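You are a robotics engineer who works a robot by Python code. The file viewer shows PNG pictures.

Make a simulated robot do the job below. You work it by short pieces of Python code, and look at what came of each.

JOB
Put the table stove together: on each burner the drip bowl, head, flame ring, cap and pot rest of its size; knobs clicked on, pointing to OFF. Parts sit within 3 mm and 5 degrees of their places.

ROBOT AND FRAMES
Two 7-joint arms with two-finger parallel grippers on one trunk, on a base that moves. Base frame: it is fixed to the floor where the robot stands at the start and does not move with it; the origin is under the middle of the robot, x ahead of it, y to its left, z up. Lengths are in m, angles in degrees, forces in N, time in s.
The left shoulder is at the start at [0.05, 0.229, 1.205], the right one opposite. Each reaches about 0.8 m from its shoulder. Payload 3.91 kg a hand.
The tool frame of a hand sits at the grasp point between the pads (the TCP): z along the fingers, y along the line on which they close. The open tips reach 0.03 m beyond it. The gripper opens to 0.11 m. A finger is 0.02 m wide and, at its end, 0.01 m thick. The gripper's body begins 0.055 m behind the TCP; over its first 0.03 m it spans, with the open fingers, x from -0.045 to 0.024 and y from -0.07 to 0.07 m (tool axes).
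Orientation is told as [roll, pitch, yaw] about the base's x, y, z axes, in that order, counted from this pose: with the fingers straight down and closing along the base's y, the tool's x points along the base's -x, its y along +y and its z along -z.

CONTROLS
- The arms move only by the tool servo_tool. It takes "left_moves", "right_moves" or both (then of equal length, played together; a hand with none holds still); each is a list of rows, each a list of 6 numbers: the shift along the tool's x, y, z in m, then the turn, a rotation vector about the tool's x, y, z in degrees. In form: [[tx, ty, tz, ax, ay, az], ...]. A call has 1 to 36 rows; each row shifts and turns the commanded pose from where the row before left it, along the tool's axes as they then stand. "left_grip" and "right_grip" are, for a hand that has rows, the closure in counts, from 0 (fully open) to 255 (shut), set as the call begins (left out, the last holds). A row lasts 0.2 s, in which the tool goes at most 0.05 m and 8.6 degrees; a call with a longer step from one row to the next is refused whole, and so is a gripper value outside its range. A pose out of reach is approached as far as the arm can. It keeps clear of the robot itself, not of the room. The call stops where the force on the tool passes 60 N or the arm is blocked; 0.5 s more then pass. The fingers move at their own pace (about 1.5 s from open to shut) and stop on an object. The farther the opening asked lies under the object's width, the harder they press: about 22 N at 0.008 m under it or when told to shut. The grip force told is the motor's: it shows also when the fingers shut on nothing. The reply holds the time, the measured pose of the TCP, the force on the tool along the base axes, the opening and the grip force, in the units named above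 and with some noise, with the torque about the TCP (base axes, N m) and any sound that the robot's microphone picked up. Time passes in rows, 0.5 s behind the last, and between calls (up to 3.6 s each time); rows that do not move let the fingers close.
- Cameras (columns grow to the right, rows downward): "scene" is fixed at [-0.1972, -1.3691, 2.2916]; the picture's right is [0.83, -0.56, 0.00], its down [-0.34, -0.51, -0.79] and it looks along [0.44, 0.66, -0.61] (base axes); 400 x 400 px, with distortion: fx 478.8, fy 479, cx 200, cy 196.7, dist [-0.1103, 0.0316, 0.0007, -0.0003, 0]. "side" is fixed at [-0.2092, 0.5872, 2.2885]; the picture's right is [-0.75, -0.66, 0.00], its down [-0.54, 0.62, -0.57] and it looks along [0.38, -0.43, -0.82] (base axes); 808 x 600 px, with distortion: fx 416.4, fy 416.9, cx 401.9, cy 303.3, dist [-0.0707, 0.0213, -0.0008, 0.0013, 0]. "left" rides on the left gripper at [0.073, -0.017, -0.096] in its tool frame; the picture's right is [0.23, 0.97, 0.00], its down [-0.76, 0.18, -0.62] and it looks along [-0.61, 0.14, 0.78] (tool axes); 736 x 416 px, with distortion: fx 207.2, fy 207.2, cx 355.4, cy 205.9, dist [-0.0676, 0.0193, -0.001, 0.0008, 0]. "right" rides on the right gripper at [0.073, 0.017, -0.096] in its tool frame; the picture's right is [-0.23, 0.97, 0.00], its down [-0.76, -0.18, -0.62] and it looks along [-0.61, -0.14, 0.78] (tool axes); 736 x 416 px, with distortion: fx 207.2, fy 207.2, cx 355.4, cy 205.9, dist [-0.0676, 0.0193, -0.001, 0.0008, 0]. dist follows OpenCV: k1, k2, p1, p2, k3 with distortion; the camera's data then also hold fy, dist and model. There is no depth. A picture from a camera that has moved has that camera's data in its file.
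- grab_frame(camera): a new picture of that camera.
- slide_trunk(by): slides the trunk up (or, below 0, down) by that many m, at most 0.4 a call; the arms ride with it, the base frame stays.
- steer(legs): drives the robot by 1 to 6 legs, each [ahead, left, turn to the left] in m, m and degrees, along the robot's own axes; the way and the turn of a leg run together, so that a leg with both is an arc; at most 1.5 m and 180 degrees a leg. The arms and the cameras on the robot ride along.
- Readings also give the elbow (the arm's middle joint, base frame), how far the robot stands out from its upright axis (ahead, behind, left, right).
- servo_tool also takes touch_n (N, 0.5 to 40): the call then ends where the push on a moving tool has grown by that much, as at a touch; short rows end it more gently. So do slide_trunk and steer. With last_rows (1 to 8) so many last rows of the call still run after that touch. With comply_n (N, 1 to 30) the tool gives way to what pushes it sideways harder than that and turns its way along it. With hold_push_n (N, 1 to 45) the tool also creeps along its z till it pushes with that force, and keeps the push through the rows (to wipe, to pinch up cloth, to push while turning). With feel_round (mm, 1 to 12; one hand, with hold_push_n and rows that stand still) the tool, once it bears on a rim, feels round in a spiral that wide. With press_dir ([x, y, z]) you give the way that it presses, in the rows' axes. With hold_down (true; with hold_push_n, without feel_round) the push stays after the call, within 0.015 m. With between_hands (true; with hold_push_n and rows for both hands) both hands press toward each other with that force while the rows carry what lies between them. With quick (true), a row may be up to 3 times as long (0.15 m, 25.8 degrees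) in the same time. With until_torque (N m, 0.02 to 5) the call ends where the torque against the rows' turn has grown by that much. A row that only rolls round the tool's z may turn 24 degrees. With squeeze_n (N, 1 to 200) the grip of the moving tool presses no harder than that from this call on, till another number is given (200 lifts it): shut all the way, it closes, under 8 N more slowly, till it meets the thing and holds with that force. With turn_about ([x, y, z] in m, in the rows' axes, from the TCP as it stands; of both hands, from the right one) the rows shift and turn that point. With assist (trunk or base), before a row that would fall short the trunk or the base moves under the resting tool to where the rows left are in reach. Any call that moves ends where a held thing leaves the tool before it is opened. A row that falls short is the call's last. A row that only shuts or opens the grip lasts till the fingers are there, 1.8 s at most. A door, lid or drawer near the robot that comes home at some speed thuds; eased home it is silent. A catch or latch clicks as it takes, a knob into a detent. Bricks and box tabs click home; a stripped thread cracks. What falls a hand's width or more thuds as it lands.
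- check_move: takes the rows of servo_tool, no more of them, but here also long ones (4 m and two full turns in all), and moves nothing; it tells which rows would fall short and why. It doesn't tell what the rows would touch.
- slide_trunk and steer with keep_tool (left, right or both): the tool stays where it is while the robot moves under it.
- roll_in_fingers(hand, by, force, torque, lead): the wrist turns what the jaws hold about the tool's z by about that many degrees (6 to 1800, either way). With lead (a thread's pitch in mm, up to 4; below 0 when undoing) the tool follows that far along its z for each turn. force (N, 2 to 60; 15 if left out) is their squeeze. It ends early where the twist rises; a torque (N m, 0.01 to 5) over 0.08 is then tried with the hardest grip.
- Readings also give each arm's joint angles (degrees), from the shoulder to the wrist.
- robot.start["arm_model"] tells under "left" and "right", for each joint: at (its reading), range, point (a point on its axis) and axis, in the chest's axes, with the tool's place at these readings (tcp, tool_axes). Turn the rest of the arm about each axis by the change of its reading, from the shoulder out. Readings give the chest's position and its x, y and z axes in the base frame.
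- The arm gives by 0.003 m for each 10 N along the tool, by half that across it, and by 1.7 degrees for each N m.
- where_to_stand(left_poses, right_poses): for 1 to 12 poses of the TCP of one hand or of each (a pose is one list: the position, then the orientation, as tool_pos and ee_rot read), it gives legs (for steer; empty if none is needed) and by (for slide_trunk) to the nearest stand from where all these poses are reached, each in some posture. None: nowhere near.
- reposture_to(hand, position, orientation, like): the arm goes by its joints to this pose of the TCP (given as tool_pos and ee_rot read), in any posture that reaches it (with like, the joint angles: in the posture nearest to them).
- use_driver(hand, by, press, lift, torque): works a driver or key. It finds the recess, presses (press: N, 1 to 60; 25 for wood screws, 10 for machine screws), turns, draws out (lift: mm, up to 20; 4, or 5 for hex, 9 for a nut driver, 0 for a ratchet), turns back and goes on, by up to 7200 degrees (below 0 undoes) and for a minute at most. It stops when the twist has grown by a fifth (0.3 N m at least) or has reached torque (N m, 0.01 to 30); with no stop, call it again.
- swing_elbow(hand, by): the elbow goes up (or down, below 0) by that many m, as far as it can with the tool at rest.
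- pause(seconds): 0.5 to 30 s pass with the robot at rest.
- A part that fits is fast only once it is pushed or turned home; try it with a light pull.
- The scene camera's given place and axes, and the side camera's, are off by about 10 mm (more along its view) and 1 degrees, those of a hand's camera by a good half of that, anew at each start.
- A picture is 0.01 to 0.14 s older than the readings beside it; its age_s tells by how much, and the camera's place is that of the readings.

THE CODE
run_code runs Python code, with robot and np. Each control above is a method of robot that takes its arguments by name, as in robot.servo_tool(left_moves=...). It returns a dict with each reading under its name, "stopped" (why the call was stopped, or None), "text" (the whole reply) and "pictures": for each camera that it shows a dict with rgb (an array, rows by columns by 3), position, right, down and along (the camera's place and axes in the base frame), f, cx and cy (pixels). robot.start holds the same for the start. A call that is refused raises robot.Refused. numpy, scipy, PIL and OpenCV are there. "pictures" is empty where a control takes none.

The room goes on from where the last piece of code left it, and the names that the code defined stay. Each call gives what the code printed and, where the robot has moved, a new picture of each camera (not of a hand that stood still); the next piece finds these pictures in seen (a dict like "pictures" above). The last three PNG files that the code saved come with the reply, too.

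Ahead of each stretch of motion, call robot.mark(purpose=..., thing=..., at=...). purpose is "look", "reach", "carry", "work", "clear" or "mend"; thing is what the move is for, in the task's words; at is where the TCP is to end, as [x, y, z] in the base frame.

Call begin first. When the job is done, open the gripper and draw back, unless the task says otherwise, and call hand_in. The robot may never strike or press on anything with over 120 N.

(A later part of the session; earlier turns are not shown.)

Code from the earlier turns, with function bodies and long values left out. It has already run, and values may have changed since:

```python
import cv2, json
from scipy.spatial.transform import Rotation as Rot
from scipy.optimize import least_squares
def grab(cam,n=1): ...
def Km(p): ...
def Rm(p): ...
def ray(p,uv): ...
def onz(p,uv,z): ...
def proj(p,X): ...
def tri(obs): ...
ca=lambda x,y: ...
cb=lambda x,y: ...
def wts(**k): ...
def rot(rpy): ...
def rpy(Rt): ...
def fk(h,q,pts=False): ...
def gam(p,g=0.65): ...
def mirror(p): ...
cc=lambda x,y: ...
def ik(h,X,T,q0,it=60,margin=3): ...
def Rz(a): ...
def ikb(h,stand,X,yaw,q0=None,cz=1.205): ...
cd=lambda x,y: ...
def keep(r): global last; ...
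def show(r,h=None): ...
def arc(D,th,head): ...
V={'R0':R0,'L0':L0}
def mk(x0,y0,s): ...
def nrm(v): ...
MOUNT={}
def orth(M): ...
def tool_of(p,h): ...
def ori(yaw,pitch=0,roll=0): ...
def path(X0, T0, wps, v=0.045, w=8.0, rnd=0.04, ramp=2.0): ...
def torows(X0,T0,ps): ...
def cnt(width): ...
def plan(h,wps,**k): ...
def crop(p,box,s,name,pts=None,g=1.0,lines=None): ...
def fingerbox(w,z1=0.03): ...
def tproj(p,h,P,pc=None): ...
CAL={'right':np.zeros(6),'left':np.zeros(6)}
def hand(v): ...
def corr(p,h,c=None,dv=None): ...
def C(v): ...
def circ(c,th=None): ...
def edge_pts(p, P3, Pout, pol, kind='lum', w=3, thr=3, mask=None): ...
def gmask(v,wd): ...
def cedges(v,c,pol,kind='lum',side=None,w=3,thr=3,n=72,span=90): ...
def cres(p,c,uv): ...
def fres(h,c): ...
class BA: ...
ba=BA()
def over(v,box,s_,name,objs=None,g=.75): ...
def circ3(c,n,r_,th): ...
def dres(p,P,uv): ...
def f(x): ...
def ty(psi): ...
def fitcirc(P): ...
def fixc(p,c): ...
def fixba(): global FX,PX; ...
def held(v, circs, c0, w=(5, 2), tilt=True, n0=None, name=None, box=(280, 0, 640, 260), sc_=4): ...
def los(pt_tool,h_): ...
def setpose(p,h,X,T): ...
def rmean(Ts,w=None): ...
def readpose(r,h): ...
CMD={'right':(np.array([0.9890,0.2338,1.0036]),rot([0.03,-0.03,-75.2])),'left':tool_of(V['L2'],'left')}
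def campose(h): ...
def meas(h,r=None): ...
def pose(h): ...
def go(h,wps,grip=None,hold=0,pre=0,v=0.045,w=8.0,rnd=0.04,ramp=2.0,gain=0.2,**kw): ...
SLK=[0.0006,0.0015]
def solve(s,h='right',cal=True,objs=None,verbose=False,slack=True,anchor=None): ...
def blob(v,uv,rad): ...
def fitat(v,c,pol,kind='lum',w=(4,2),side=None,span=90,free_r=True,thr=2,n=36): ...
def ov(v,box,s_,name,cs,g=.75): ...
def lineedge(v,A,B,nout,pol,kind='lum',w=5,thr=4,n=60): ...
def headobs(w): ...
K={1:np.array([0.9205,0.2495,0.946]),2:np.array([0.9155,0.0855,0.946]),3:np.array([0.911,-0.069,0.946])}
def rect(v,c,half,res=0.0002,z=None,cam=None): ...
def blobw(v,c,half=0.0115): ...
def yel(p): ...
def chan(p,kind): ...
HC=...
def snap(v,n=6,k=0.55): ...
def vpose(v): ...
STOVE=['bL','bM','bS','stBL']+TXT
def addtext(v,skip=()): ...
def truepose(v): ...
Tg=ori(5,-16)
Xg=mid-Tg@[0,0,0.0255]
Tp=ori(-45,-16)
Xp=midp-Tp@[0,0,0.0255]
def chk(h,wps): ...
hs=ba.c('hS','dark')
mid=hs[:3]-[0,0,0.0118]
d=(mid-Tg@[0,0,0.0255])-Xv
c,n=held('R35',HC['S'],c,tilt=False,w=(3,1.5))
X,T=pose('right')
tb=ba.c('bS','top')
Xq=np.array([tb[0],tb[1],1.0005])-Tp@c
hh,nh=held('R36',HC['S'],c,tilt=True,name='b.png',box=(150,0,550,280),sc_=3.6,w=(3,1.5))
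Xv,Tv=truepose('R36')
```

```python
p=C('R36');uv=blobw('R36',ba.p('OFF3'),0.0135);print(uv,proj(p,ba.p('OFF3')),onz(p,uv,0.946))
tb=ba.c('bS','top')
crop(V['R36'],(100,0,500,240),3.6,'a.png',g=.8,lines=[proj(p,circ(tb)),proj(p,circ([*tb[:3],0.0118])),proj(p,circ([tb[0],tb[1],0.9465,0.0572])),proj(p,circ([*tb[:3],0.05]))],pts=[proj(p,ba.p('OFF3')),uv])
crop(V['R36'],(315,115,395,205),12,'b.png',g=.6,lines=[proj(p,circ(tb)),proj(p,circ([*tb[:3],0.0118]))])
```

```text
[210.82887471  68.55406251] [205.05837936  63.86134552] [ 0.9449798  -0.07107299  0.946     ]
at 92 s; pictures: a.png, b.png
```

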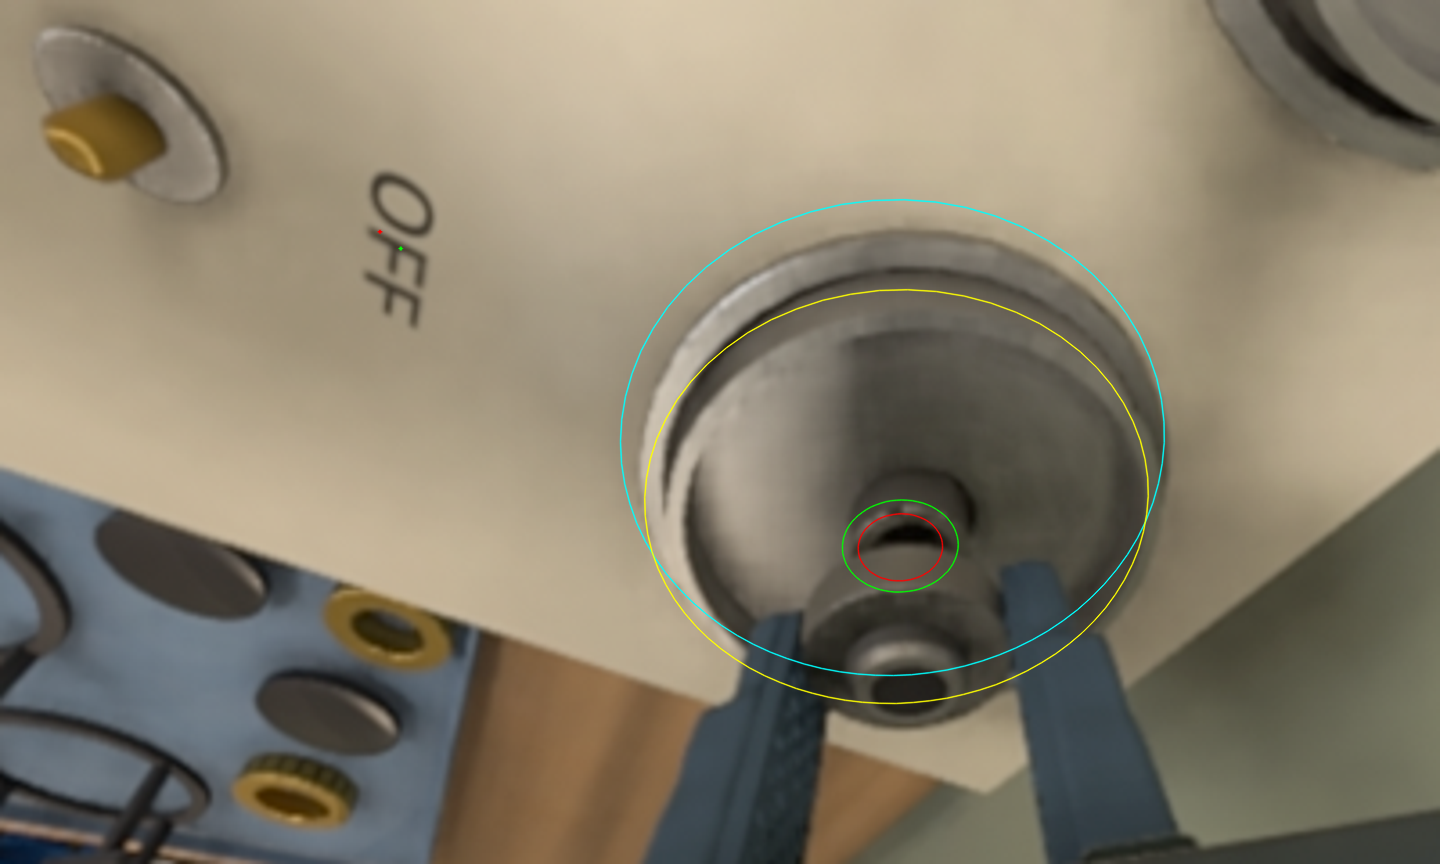

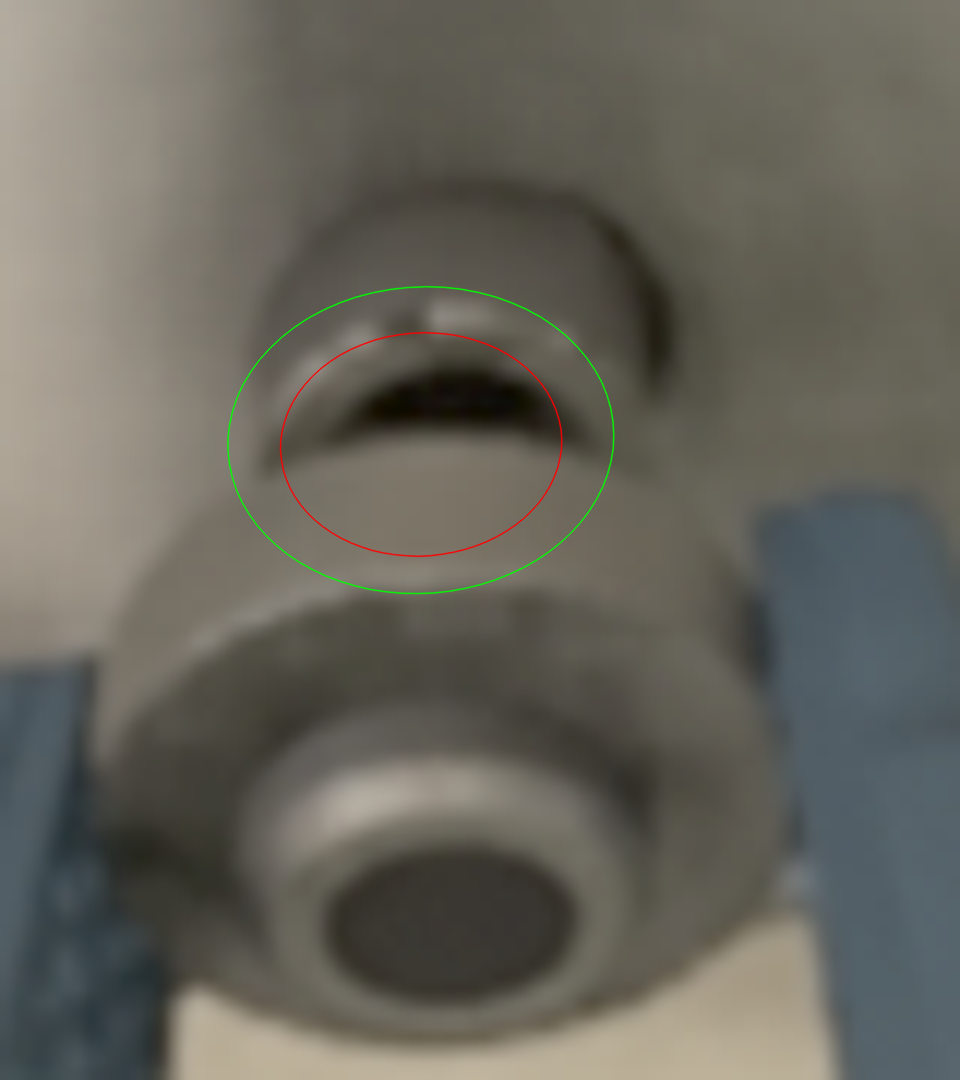

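```python
LOOSE={}
src_solve=solve
def solve2(s,h='right',cal=False,objs=None,verbose=False,quiet=False):
    co=[o for o in s.co if objs is None or o[1] in objs];po=[o for o in s.po if objs is None or o[1] in objs]
    used={o[1] for o in co}|{o[1] for o in po}
    ks=[k for k in s.par if k.split('.')[0] in used];vs=sorted({o[0] for o in co+po});hs=sorted({hand(v) for v in vs}&set(cal)) if cal else []
    TV={v:tool_of(V[v],hand(v)) for v in vs};DD=getattr(s,'DD',{})
    x0=np.r_[[s.par[k] for k in ks],np.array([CAL[a] for a in hs]).ravel(),np.array([DD.get(v,np.zeros(6)) for v in vs]).ravel()];p0=np.array([s.par[k] for k in ks])
    def cam(v,c,d):
        h=hand(v);X,T=TV[v];X=X+d[:3];T=Rot.from_rotvec(d[3:]).as_matrix()@T
        q=dict(V[v]);q['position']=X+T@(MOUNT[h][0]+c[:3]);q['right'],q['down'],q['along']=(T@Rot.from_rotvec(c[3:]).as_matrix()@MOUNT[h][1]).T;return q
    cache={};sg=np.array([LOOSE.get(v,SLK) for v in vs])
    rob=lambda e:np.sign(e)*np.sqrt(2*(np.sqrt(1+e*e)-1)+1e-14)
    def f(x,rep=False):
        P=dict(zip(ks,x));cc_=dict(CAL);cc_.update({a:x[len(ks)+6*i:len(ks)+6*i+6] for i,a in enumerate(hs)})
        D=x[len(ks)+6*len(hs):].reshape(-1,6);R=[];cams={};key={}
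        for i,v in enumerate(vs):
            key[v]=(v,cc_[hand(v)].tobytes(),D[i].tobytes())
            if key[v] not in cache:cache[key[v]]=cam(v,cc_[hand(v)],D[i])
            cams[v]=cache[key[v]]
        for v,o,n,uv in co:
            c=s.c(o,n,P);k=(key[v],o,n,c.tobytes())
            if k not in cache:cache[k]=cres(cams[v],c,uv)
            e=cache[k];R.append(rob(e/0.4)*min(1,(12/len(uv))**.5))
            if rep and (rep is True or v in rep):print('  ',v,o,n,len(e),'mean %.2f rms %.2f'%(e.mean(),e.std()))
        for v,n,uv in po:
            c=s.p(n,P);k=(key[v],n,c.tobytes())
            if k not in cache:cache[k]=proj(cams[v],c)-uv
            e=cache[k];R.append(rob(e/0.4))
            if rep and ((rep is True and np.abs(e).max()>0.7) or (rep is not True and v in rep)):print('  ',v,n,e.round(1))
        for a in hs:R+=[fres(a,cc_[a])/0.7,cc_[a][:3]/0.004,cc_[a][3:]/0.008]
        R+=[(D[:,:3]/sg[:,:1]).ravel(),(D[:,3:]/sg[:,1:]).ravel(),(x[:len(ks)]-p0)/0.02]
        R.append([(P[k]-m)/g for k,(m,g) in s.prior.items() if k in P])
        return np.concatenate(R)
    r=least_squares(f,x0,x_scale=1e-3,max_nfev=12)
    sd=np.sqrt(np.diag(np.linalg.inv(r.jac.T@r.jac)))
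    s.par.update(dict(zip(ks,r.x)));s.sd=dict(zip(ks,sd));s.D=dict(zip(vs,r.x[len(ks)+6*len(hs):].reshape(-1,6)));DD.update(s.D);s.DD=DD
    for i,a in enumerate(hs):
        j=len(ks)+6*i;CAL[a]=r.x[j:j+6].copy();print(a,'cal mm',(CAL[a][:3]*1e3).round(2),'deg',np.degrees(CAL[a][3:]).round(2),'sd',(sd[j:j+3]*1e3).round(2),np.degrees(sd[j+3:j+6]).round(2))
    if verbose:f(r.x,verbose)
    for v in (vs if verbose is True else verbose or []):print(v,'offset',(s.D[v][:3]*1e3).round(1),np.degrees(s.D[v][3:]).round(2))
    if not quiet:
        for o in sorted(used):print(o,' '.join('%s=%.4f(%.1f)'%(k.split('.',1)[1],s.par[k],s.sd[k]*1e3) for k in ks if k.split('.')[0]==o))
BA.solve=solve2;ba.DD=dict(ba.D);SLK=[0.0008,0.002]
def truepose(v):
    X,T=vpose(v);d=ba.DD.get(v,np.zeros(6));return X+d[:3],Rot.from_rotvec(d[3:]).as_matrix()@T
def C(v): return corr(setpose(V[v],hand(v),*truepose(v)),hand(v))
def gmask(v,wd):
    h=hand(v);p=corr(V[v],h);X,T=tool_of(V[v],h);m=np.zeros(p['rgb'].shape[:2],np.uint8)
    for s in(-1,1):
        P=[[x,s*(wd/2+y),z] for x in(-.011,.011) for y,z in[(0,.031),(.011,.031),(.017,.012),(.021,-.05),(0,-.05)]]
        cv2.fillConvexPoly(m,cv2.convexHull(np.round(proj(p,X+np.array(P)@T.T)).astype(np.int32)),1)
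    body=[(190,270),(520,221),(566,285),(700,416),(80,416),(150,325)] if h=='right' else [(140,265),(190,232),(502,270),(530,328),(600,416),(40,416)]
    cv2.fillPoly(m,[np.array(body,np.int32)],1)
    return cv2.dilate(m,np.ones((7,7),np.uint8))>0
LOOSE['R36']=[0.003,0.008]
q36=mk(100,0,3.6);e32=mk(200,0,3.2);e3=mk(200,0,3);f36=mk(150,0,3.6)
ba.po.append(('R36','OFF3',uv))
ba.pt('stBR',{'R21':e3(896,552),'R20':e32(1042,697),'R19':e32(993,649),'R36':q36(988,793)})
ba.pt('stFR',{'R19':e32(260,797),'R30':f36(33,935),'R36':(55.5,114)})
for k in('stBR','stFR','stBL'):ba.prior[k+'.z']=(0.946,0.0005)
STOVE+=['stBR','stFR']
ba.solve(objs=STOVE,verbose=['R36'],quiet=True)
for k in K:
    c0=(ba.p('OFF%d'%k)+ba.p('LO%d'%k))/2;ba.addc('k%d'%k,'wash',[c0[0],c0[1],0.9462,0.0092]);ba.prior['k%d.wash.z'%k]=(0.9462,0.0002)
for o,r_ in[('bL',.0728),('bM',.0648),('bS',.0568)]:
    ba.addc(o,'ring',[0,0,.9462,r_]);ba.prior[o+'.ring.z']=(0.9462,0.0002)
STOVE+=['k1','k2','k3']
RV={'bL':['R10','R11','R24','R25'],'bM':['R15','R16','R30'],'bS':['R20','R21','R36']}
WV={1:['R8','R9','R10','R11','R24','R25'],2:['R14','R15','R16','R30'],3:['R19','R20','R21','R36']}
for w in(2.5,1.5):
    for o in RV:
        for v in RV[o]: ba.obs(v,o,'ring',1,'lum',w=w,side='near',span=45 if v in('R10','R15','R20') else 80,thr=3,n=120)
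    for k in WV:
        for v in WV[k]: ba.obs(v,'k%d'%k,'wash',1,'lum',w=w,side='near',span=70,thr=3,n=48)
    ba.obs('R36','bS','top',1,'lum',w=w,side='near',span=35,n=72,thr=2)
    ba.solve(objs=STOVE,verbose=['R36','R21','R30'] if w==1.5 else False,quiet=w>2)
over('R36',(100,0,500,240),3.6,'a.png',objs=['bS','k3','bM'])
Xv,Tv=truepose('R36');print('head',Xv+Tv@hh,Tv@nh,'tube',ba.c('bS','top'))
```

```text
R36 OFF3 [ 0.  -0.4]
   R36 stBR [-0.2  0.1]
   R36 stFR [0.  0.3]
R36 offset [-3.3  0.7 -1. ] [-0.37 -0.03  0.25]
   R21 bS top 29 mean 0.01 rms 0.16
   R30 bM ring 37 mean -0.10 rms 0.31
   R21 bS ring 38 mean -0.12 rms 0.39
   R36 bS ring 43 mean -0.20 rms 0.54
   R30 k2 wash 18 mean 0.03 rms 0.10
   R21 k3 wash 18 mean -0.09 rms 0.14
   R36 k3 wash 18 mean 0.04 rms 0.16
   R36 bS top 13 mean -0.07 rms 0.13
   R21 HI3 [ 0.  -0.1]
   R21 LO3 [ 0.  -0.2]
   R30 HI3 [-0.   0.2]
   R30 LO2 [-0.1  0.1]
   R30 LO3 [ 0.1 -0.5]
   R30 OFF2 [-0.1  0. ]
   R30 OFF3 [-0.  1.]
   R36 OFF3 [-0.2 -0.2]
   R21 stBR [0.5 0.1]
   R36 stBR [-0.1 -0. ]
   R30 stFR [-0.3 -1.4]
   R36 stFR [0.1 0.4]
R36 offset [-2.9  1.  -0.7] [-0.41  0.04 -0.04]
R21 offset [1.1 0.4 0.1] [-0.02 -0.06  0.05]
R30 offset [-0.7 -0.5 -0.3] [ 0.01  0.02 -0.1 ]
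HI1 x=0.9218(0.4) y=0.2839(0.3) z=0.9456(0.5)
HI2 x=0.9166(0.4) y=0.1187(0.4) z=0.9450(0.5)
HI3 x=0.9116(0.5) y=-0.0359(0.5) z=0.9457(0.5)
LO1 x=0.8892(0.4) y=0.2503(0.4) z=0.9461(0.5)
LO2 x=0.8846(0.5) y=0.0855(0.5) z=0.9463(0.5)
LO3 x=0.8793(0.6) y=-0.0692(0.6) z=0.9464(0.6)
OFF1 x=0.9523(0.3) y=0.2494(0.4) z=0.9457(0.6)
OFF2 x=0.9474(0.3) y=0.0844(0.4) z=0.9463(0.5)
OFF3 x=0.9421(0.4) y=-0.0702(0.6) z=0.9459(0.6)
bL x=1.0512(0.3) y=0.2459(0.3) top.z=0.9620(0.2) top.r=0.0119(0.1) ring.z=0.9464(0.2) ring.r=0.0725(0.2)
bM x=1.0461(0.3) y=0.0807(0.4) top.z=0.9621(0.2) top.r=0.0104(0.1) ring.z=0.9463(0.2) ring.r=0.0642(0.2)
bS x=1.0404(0.4) y=-0.0737(0.5) top.z=0.9621(0.2) top.r=0.0087(0.1) ring.z=0.9464(0.2) ring.r=0.0557(0.2)
k1 x=0.9207(0.3) y=0.2495(0.3) wash.z=0.9462(0.2) wash.r=0.0096(0.1)
k2 x=0.9156(0.4) y=0.0844(0.4) wash.z=0.9463(0.2) wash.r=0.0097(0.2)
k3 x=0.9108(0.4) y=-0.0700(0.5) wash.z=0.9463(0.2) wash.r=0.0093(0.1)
stBL x=1.1433(0.7) y=0.3371(0.4) z=0.9460(0.5)
stBR x=1.1276(0.7) y=-0.1607(0.9) z=0.9460(0.5)
stFR x=0.8584(0.7) y=-0.1522(1.0) z=0.9461(0.5)
head [ 1.03766614 -0.07283544  0.99937227] [-0.0224012  -0.00255162  0.99974581] tube [ 1.04040613 -0.0736566   0.9620634   0.0087323 ]
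at 92 s; pictures: a.png
```

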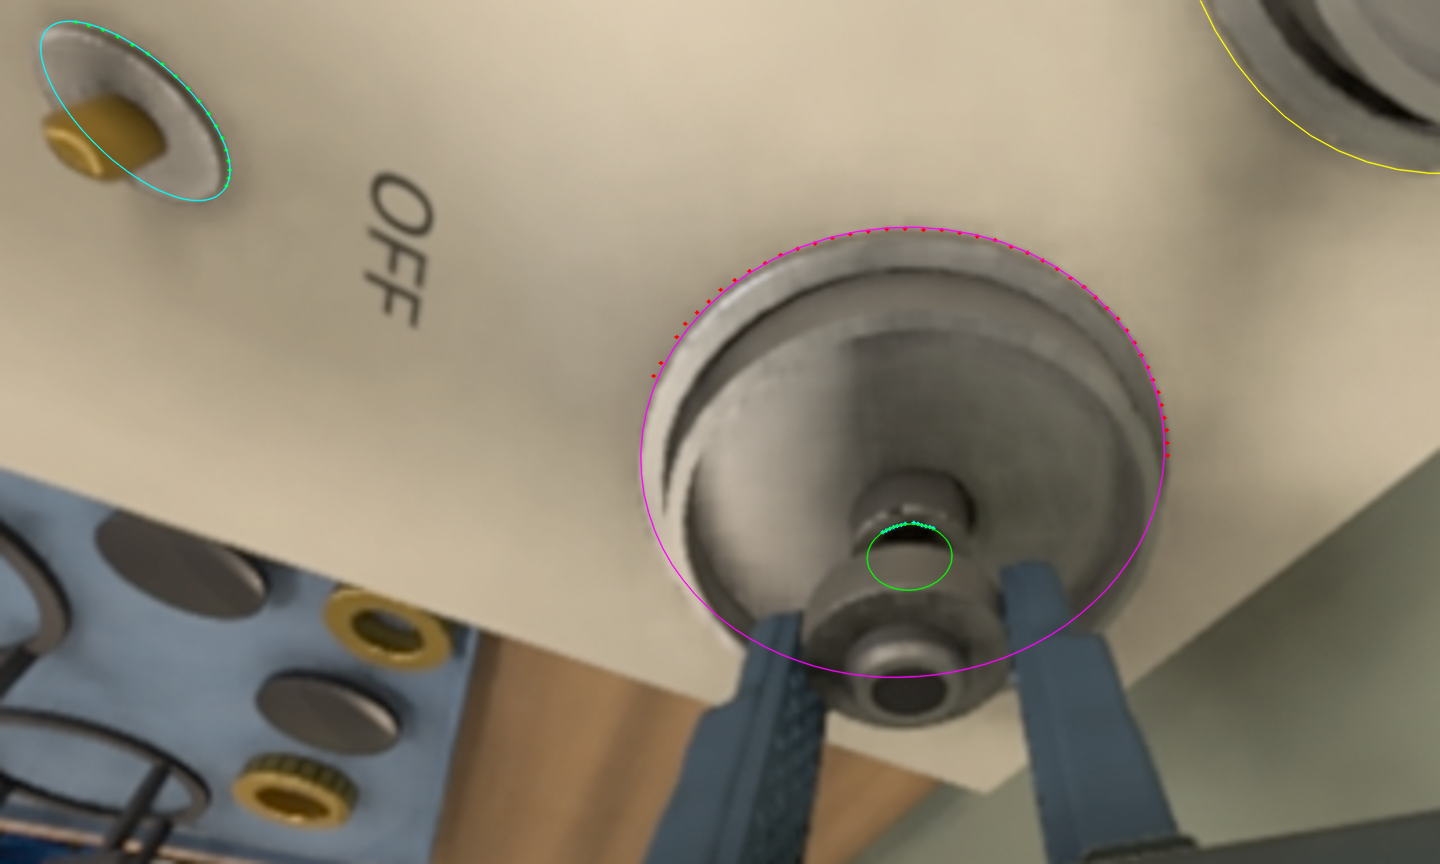

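```python
X,T=pose('right');g=X[:2]+[0.0020,-0.0006]
go('right',[([*g,X[2]-0.005],T),([*g,X[2]-0.025],T)],v=0.004,ramp=0,rnd=0.002,touch_n=5)
snap('R37');h2,n2=held('R37',HC['S'],hh,tilt=True,w=(3,1.5),name='a.png',box=(250,40,460,240),sc_=5)
```

```text
t94.3 7rows cmd [ 1.0403 -0.0711  0.9908] [ -0. -16. -45.] meas-cmd [-0.  -0.1 -0. ] [0. 0. 0.] F [0.3, 0.1, 0.6] M [-0.02, 0.02, 0.03] w 0.0362 gf 21.9 
    q [86.3, 114.7, -99.4, 44.1, -91.4, 71.1, -133.0] chest [0.2361, 0.2163, 1.2052]
    ["stopped in row 7 (right hand): the force on the tool changed by as much as was asked; the commanded pose now lies on the row's line, as far along as the tool got"]
held centre(tool) [-0.0002 -0.0004  0.0119] tilt deg(tool x,y) [-15.39  -1.27] med res 0.09 world [ 1.0424 -0.0739  0.9794]
at 94 s; pictures: scene, right, side, a.png
```

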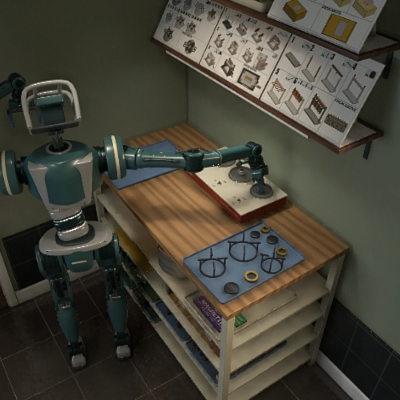

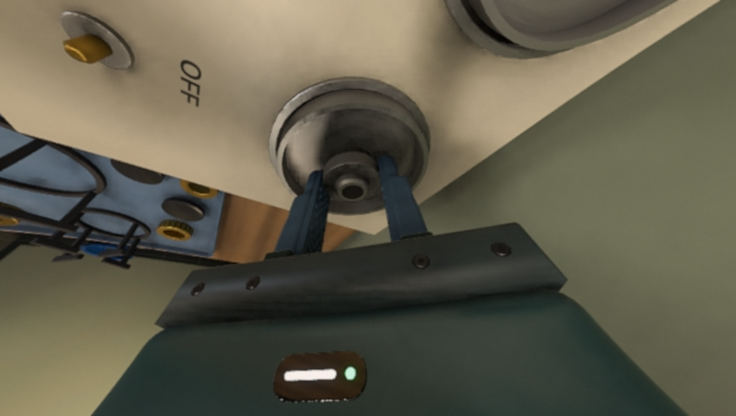

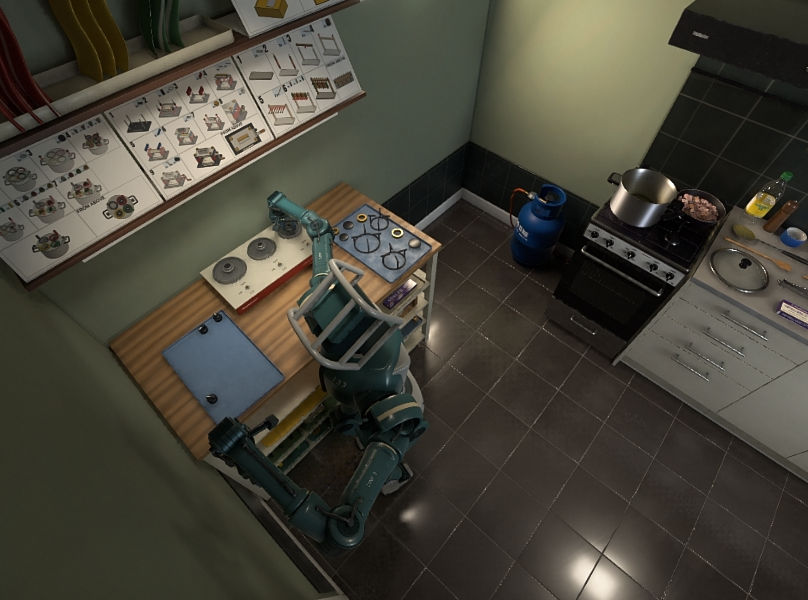

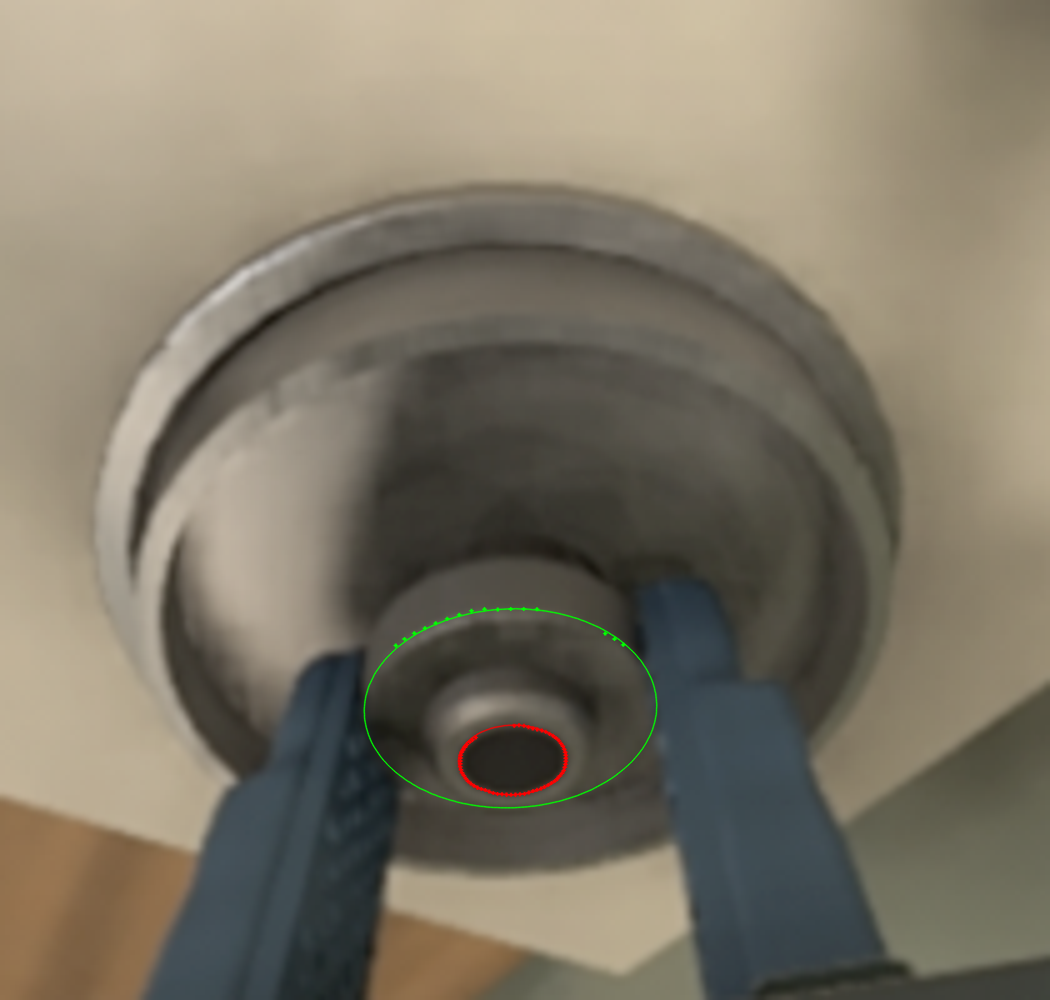

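```python
X,T=pose('right')
robot.mark(purpose='clear',thing='small burner head',at=[0.72,0.26,1.13])
go('right',[(X+[-0.005,0.003,0.055],T)],grip=cnt(0.052),pre=2,ramp=1.5)
snap('R38');Xv,Tv=vpose('R38');held('R38',HC['S'],Tv.T@(np.array([1.0424,-0.0739,0.9794])-Xv),tilt=True,w=(3,1.5),name='a.png',box=(0,0,560,280),sc_=2.6)
go('right',[([0.92,0.05,1.10],ori(-20,-8)),([0.72,0.26,1.13],ori(15))],rnd=0.08,grip=0)
snap('R39');crop(V['R39'],(0,0,736,300),2,'b.png',g=.8)
```

```text
t95.9 5rows cmd [ 1.0351 -0.0681  1.0459] [ -0. -16. -45.] meas-cmd [-1.1 -0.1  0.5] [0.1 0.1 0. ] F [0.2, -0.2, -0.5] M [-0.02, -0.02, 0.01] w 0.0521 gf 0.1 
    q [77.6, 117.8, -86.3, 48.7, -92.6, 77.5, -131.9] chest [0.2363, 0.2164, 1.2052]
held centre(tool) [0.0079 0.002  0.0674] tilt deg(tool x,y) [-15.07  -0.36] med res 0.11 world [ 1.0437 -0.0744  0.9791]
t98.8 13rows cmd [0.7199 0.2599 1.1297] [-0.1 -0.  15. ] meas-cmd [-0.6 -0.3 -1.7] [-0.3 -0.3 -0.1] F [1.1, -0.6, -0.4] M [0.01, 0.02, 0.0] w 0.11 gf 0.0 
    q [73.4, 121.5, -53.5, 132.4, -68.7, 100.4, -108.6] chest [0.236, 0.2166, 1.2047]
at 99 s; pictures: scene, right, side, a.png, b.png
```

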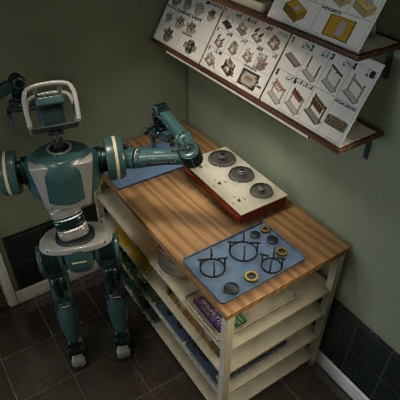

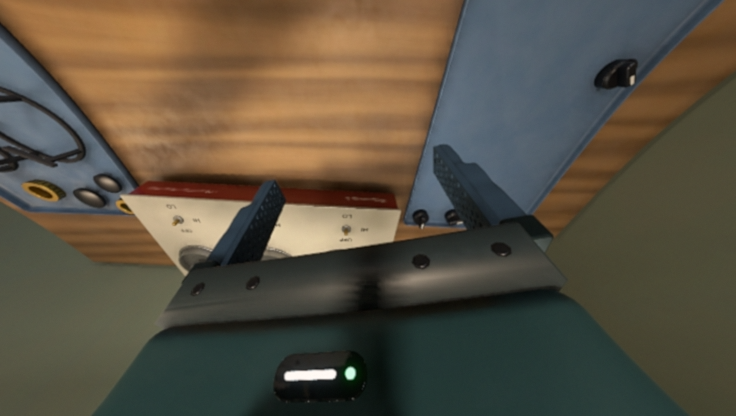

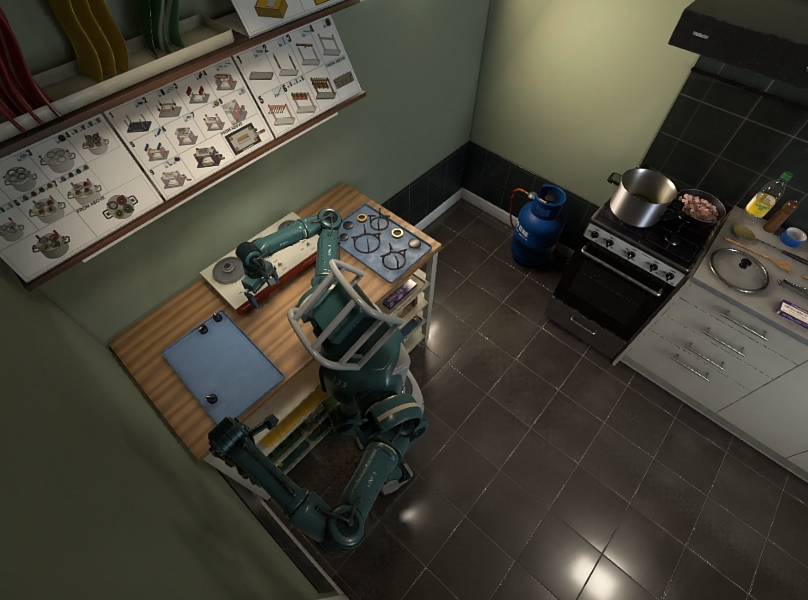

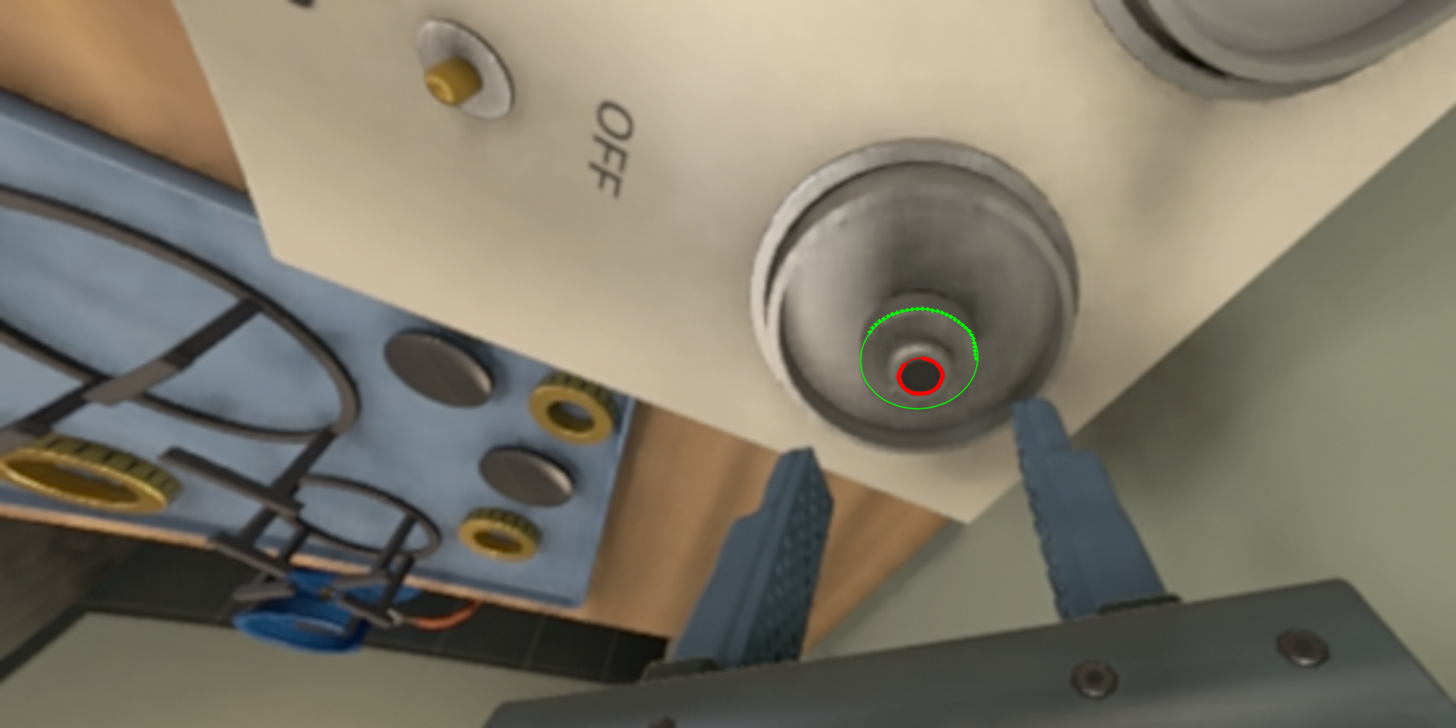

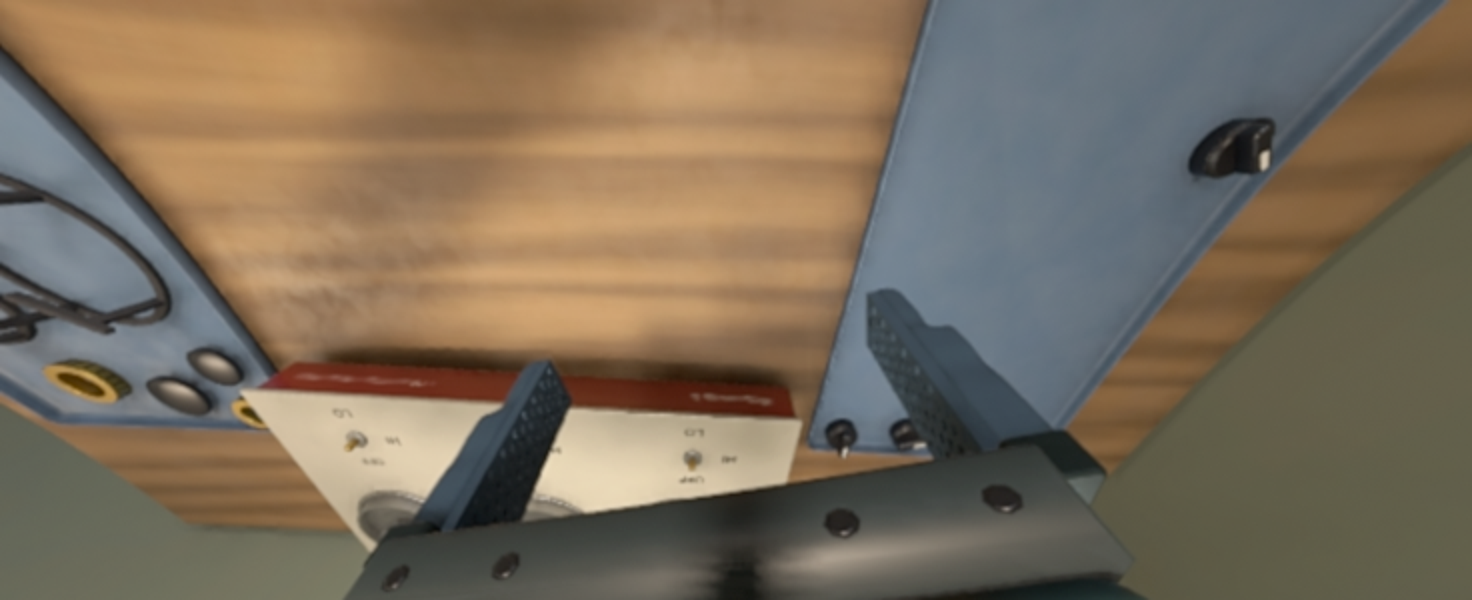

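```python
l1_=arc([-0.002,0.062-0.2155],0,70.6);print(l1_)
robot.mark(purpose='reach',thing='large flame ring',at=[0.49,-0.264,1.254])
r=keep(robot.steer(legs=[l1_,[0,0,-142.6]]));show(r)
for h in('left','right'):CMD[h]=meas(h,r)
snap('L3',8)
crop(V['L3'],(300,0,736,280),3.2,'a.png',g=.8)
```

```text
[-0.14544900025872418, -0.04910028842825328, 0.0]
t 105.8 stopped=None base=[0.2306, 0.0674, -68.1] chest=[0.2352, 0.0643, 1.2044]
 left pos=[0.5163, -0.2433, 1.2544] rot=[0.1, -0.1, -68.1] F=[0.2, -0.4, -0.6] T=[-0.02, -0.01, 0.0] w=0.11 gf=0.1 q=[122.1, 37.6, -85.9, 99.7, 120.3, -107.9, 67.8]
 right pos=[-0.102, -0.2867, 1.1278] rot=[-0.2, -0.2, -124.0] F=[0.5, 0.4, 0.7] T=[0.04, -0.01, 0.02] w=0.11 gf=0.1 q=[73.5, 121.6, -53.6, 132.3, -68.7, 100.3, -108.7]
at 106 s; pictures: scene, right, left, side, a.png
```

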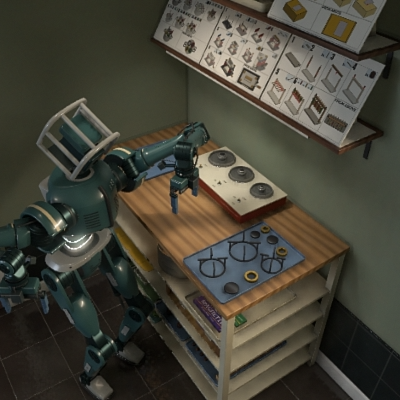

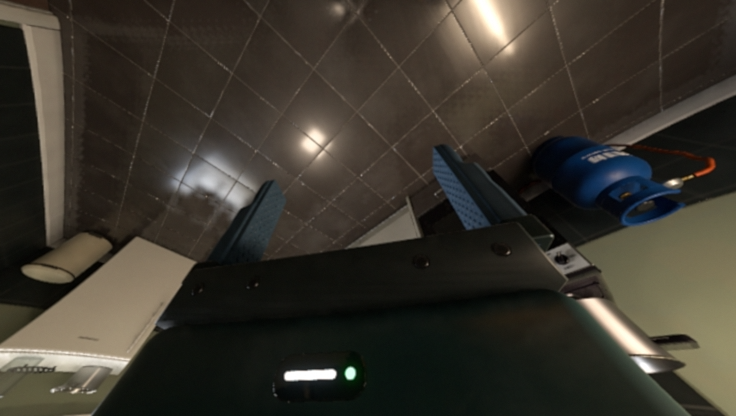

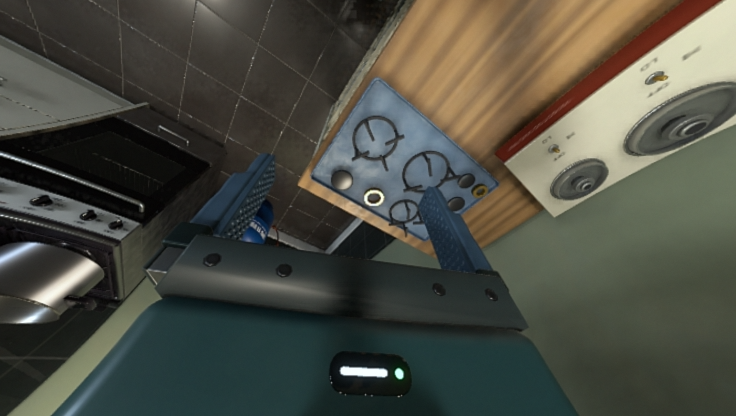

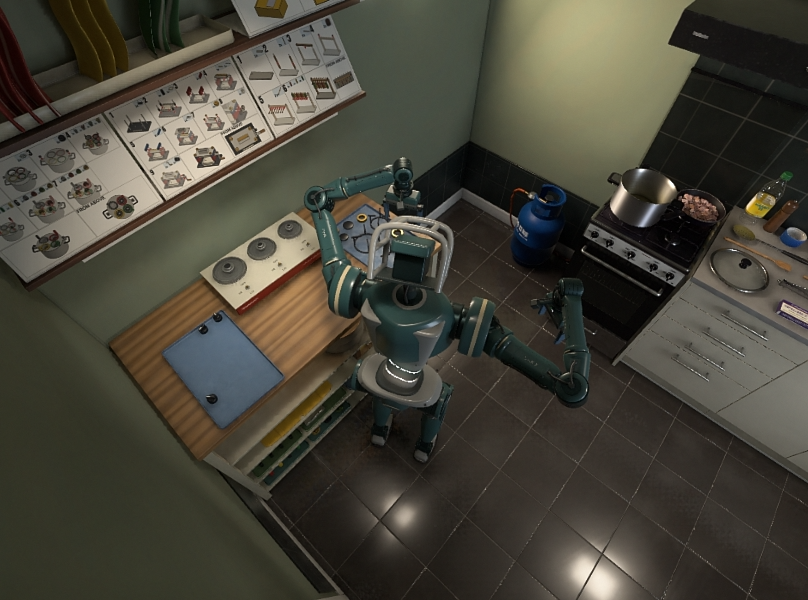

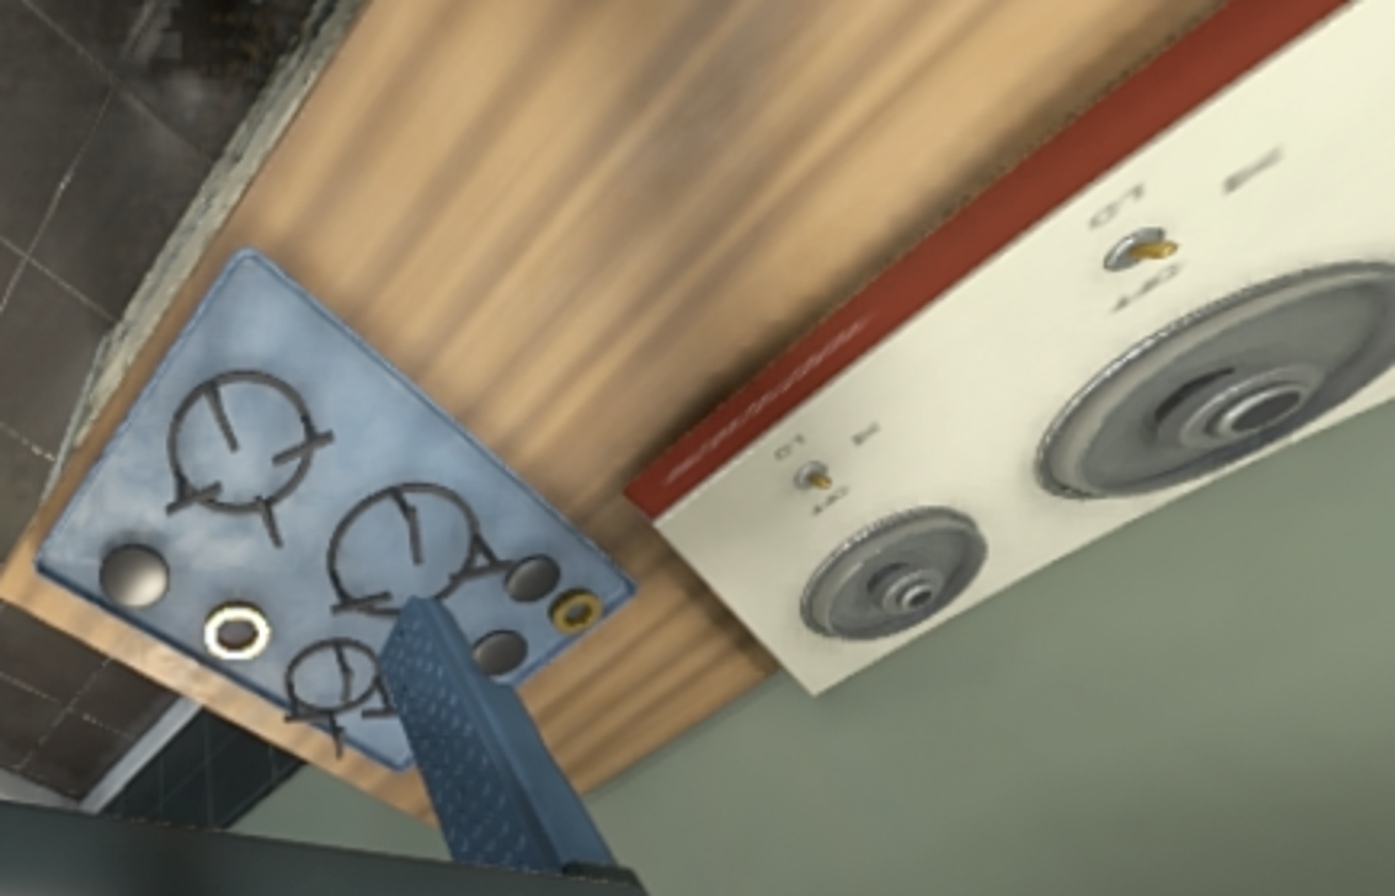

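```python
crop(V['L3'],(200,140,320,250),8,'a.png',g=.6,lines=[tproj(V['L3'],'left',P) for P in fingerbox(0.11)])
crop(V['L2'],(395,170,515,280),8,'b.png',g=.6,lines=[tproj(V['L2'],'left',P) for P in fingerbox(0.11)])
crop(V['L3'],(305,70,505,250),7,'c.png',g=.8)
```

```text
at 106 s; pictures: a.png, b.png, c.png
```

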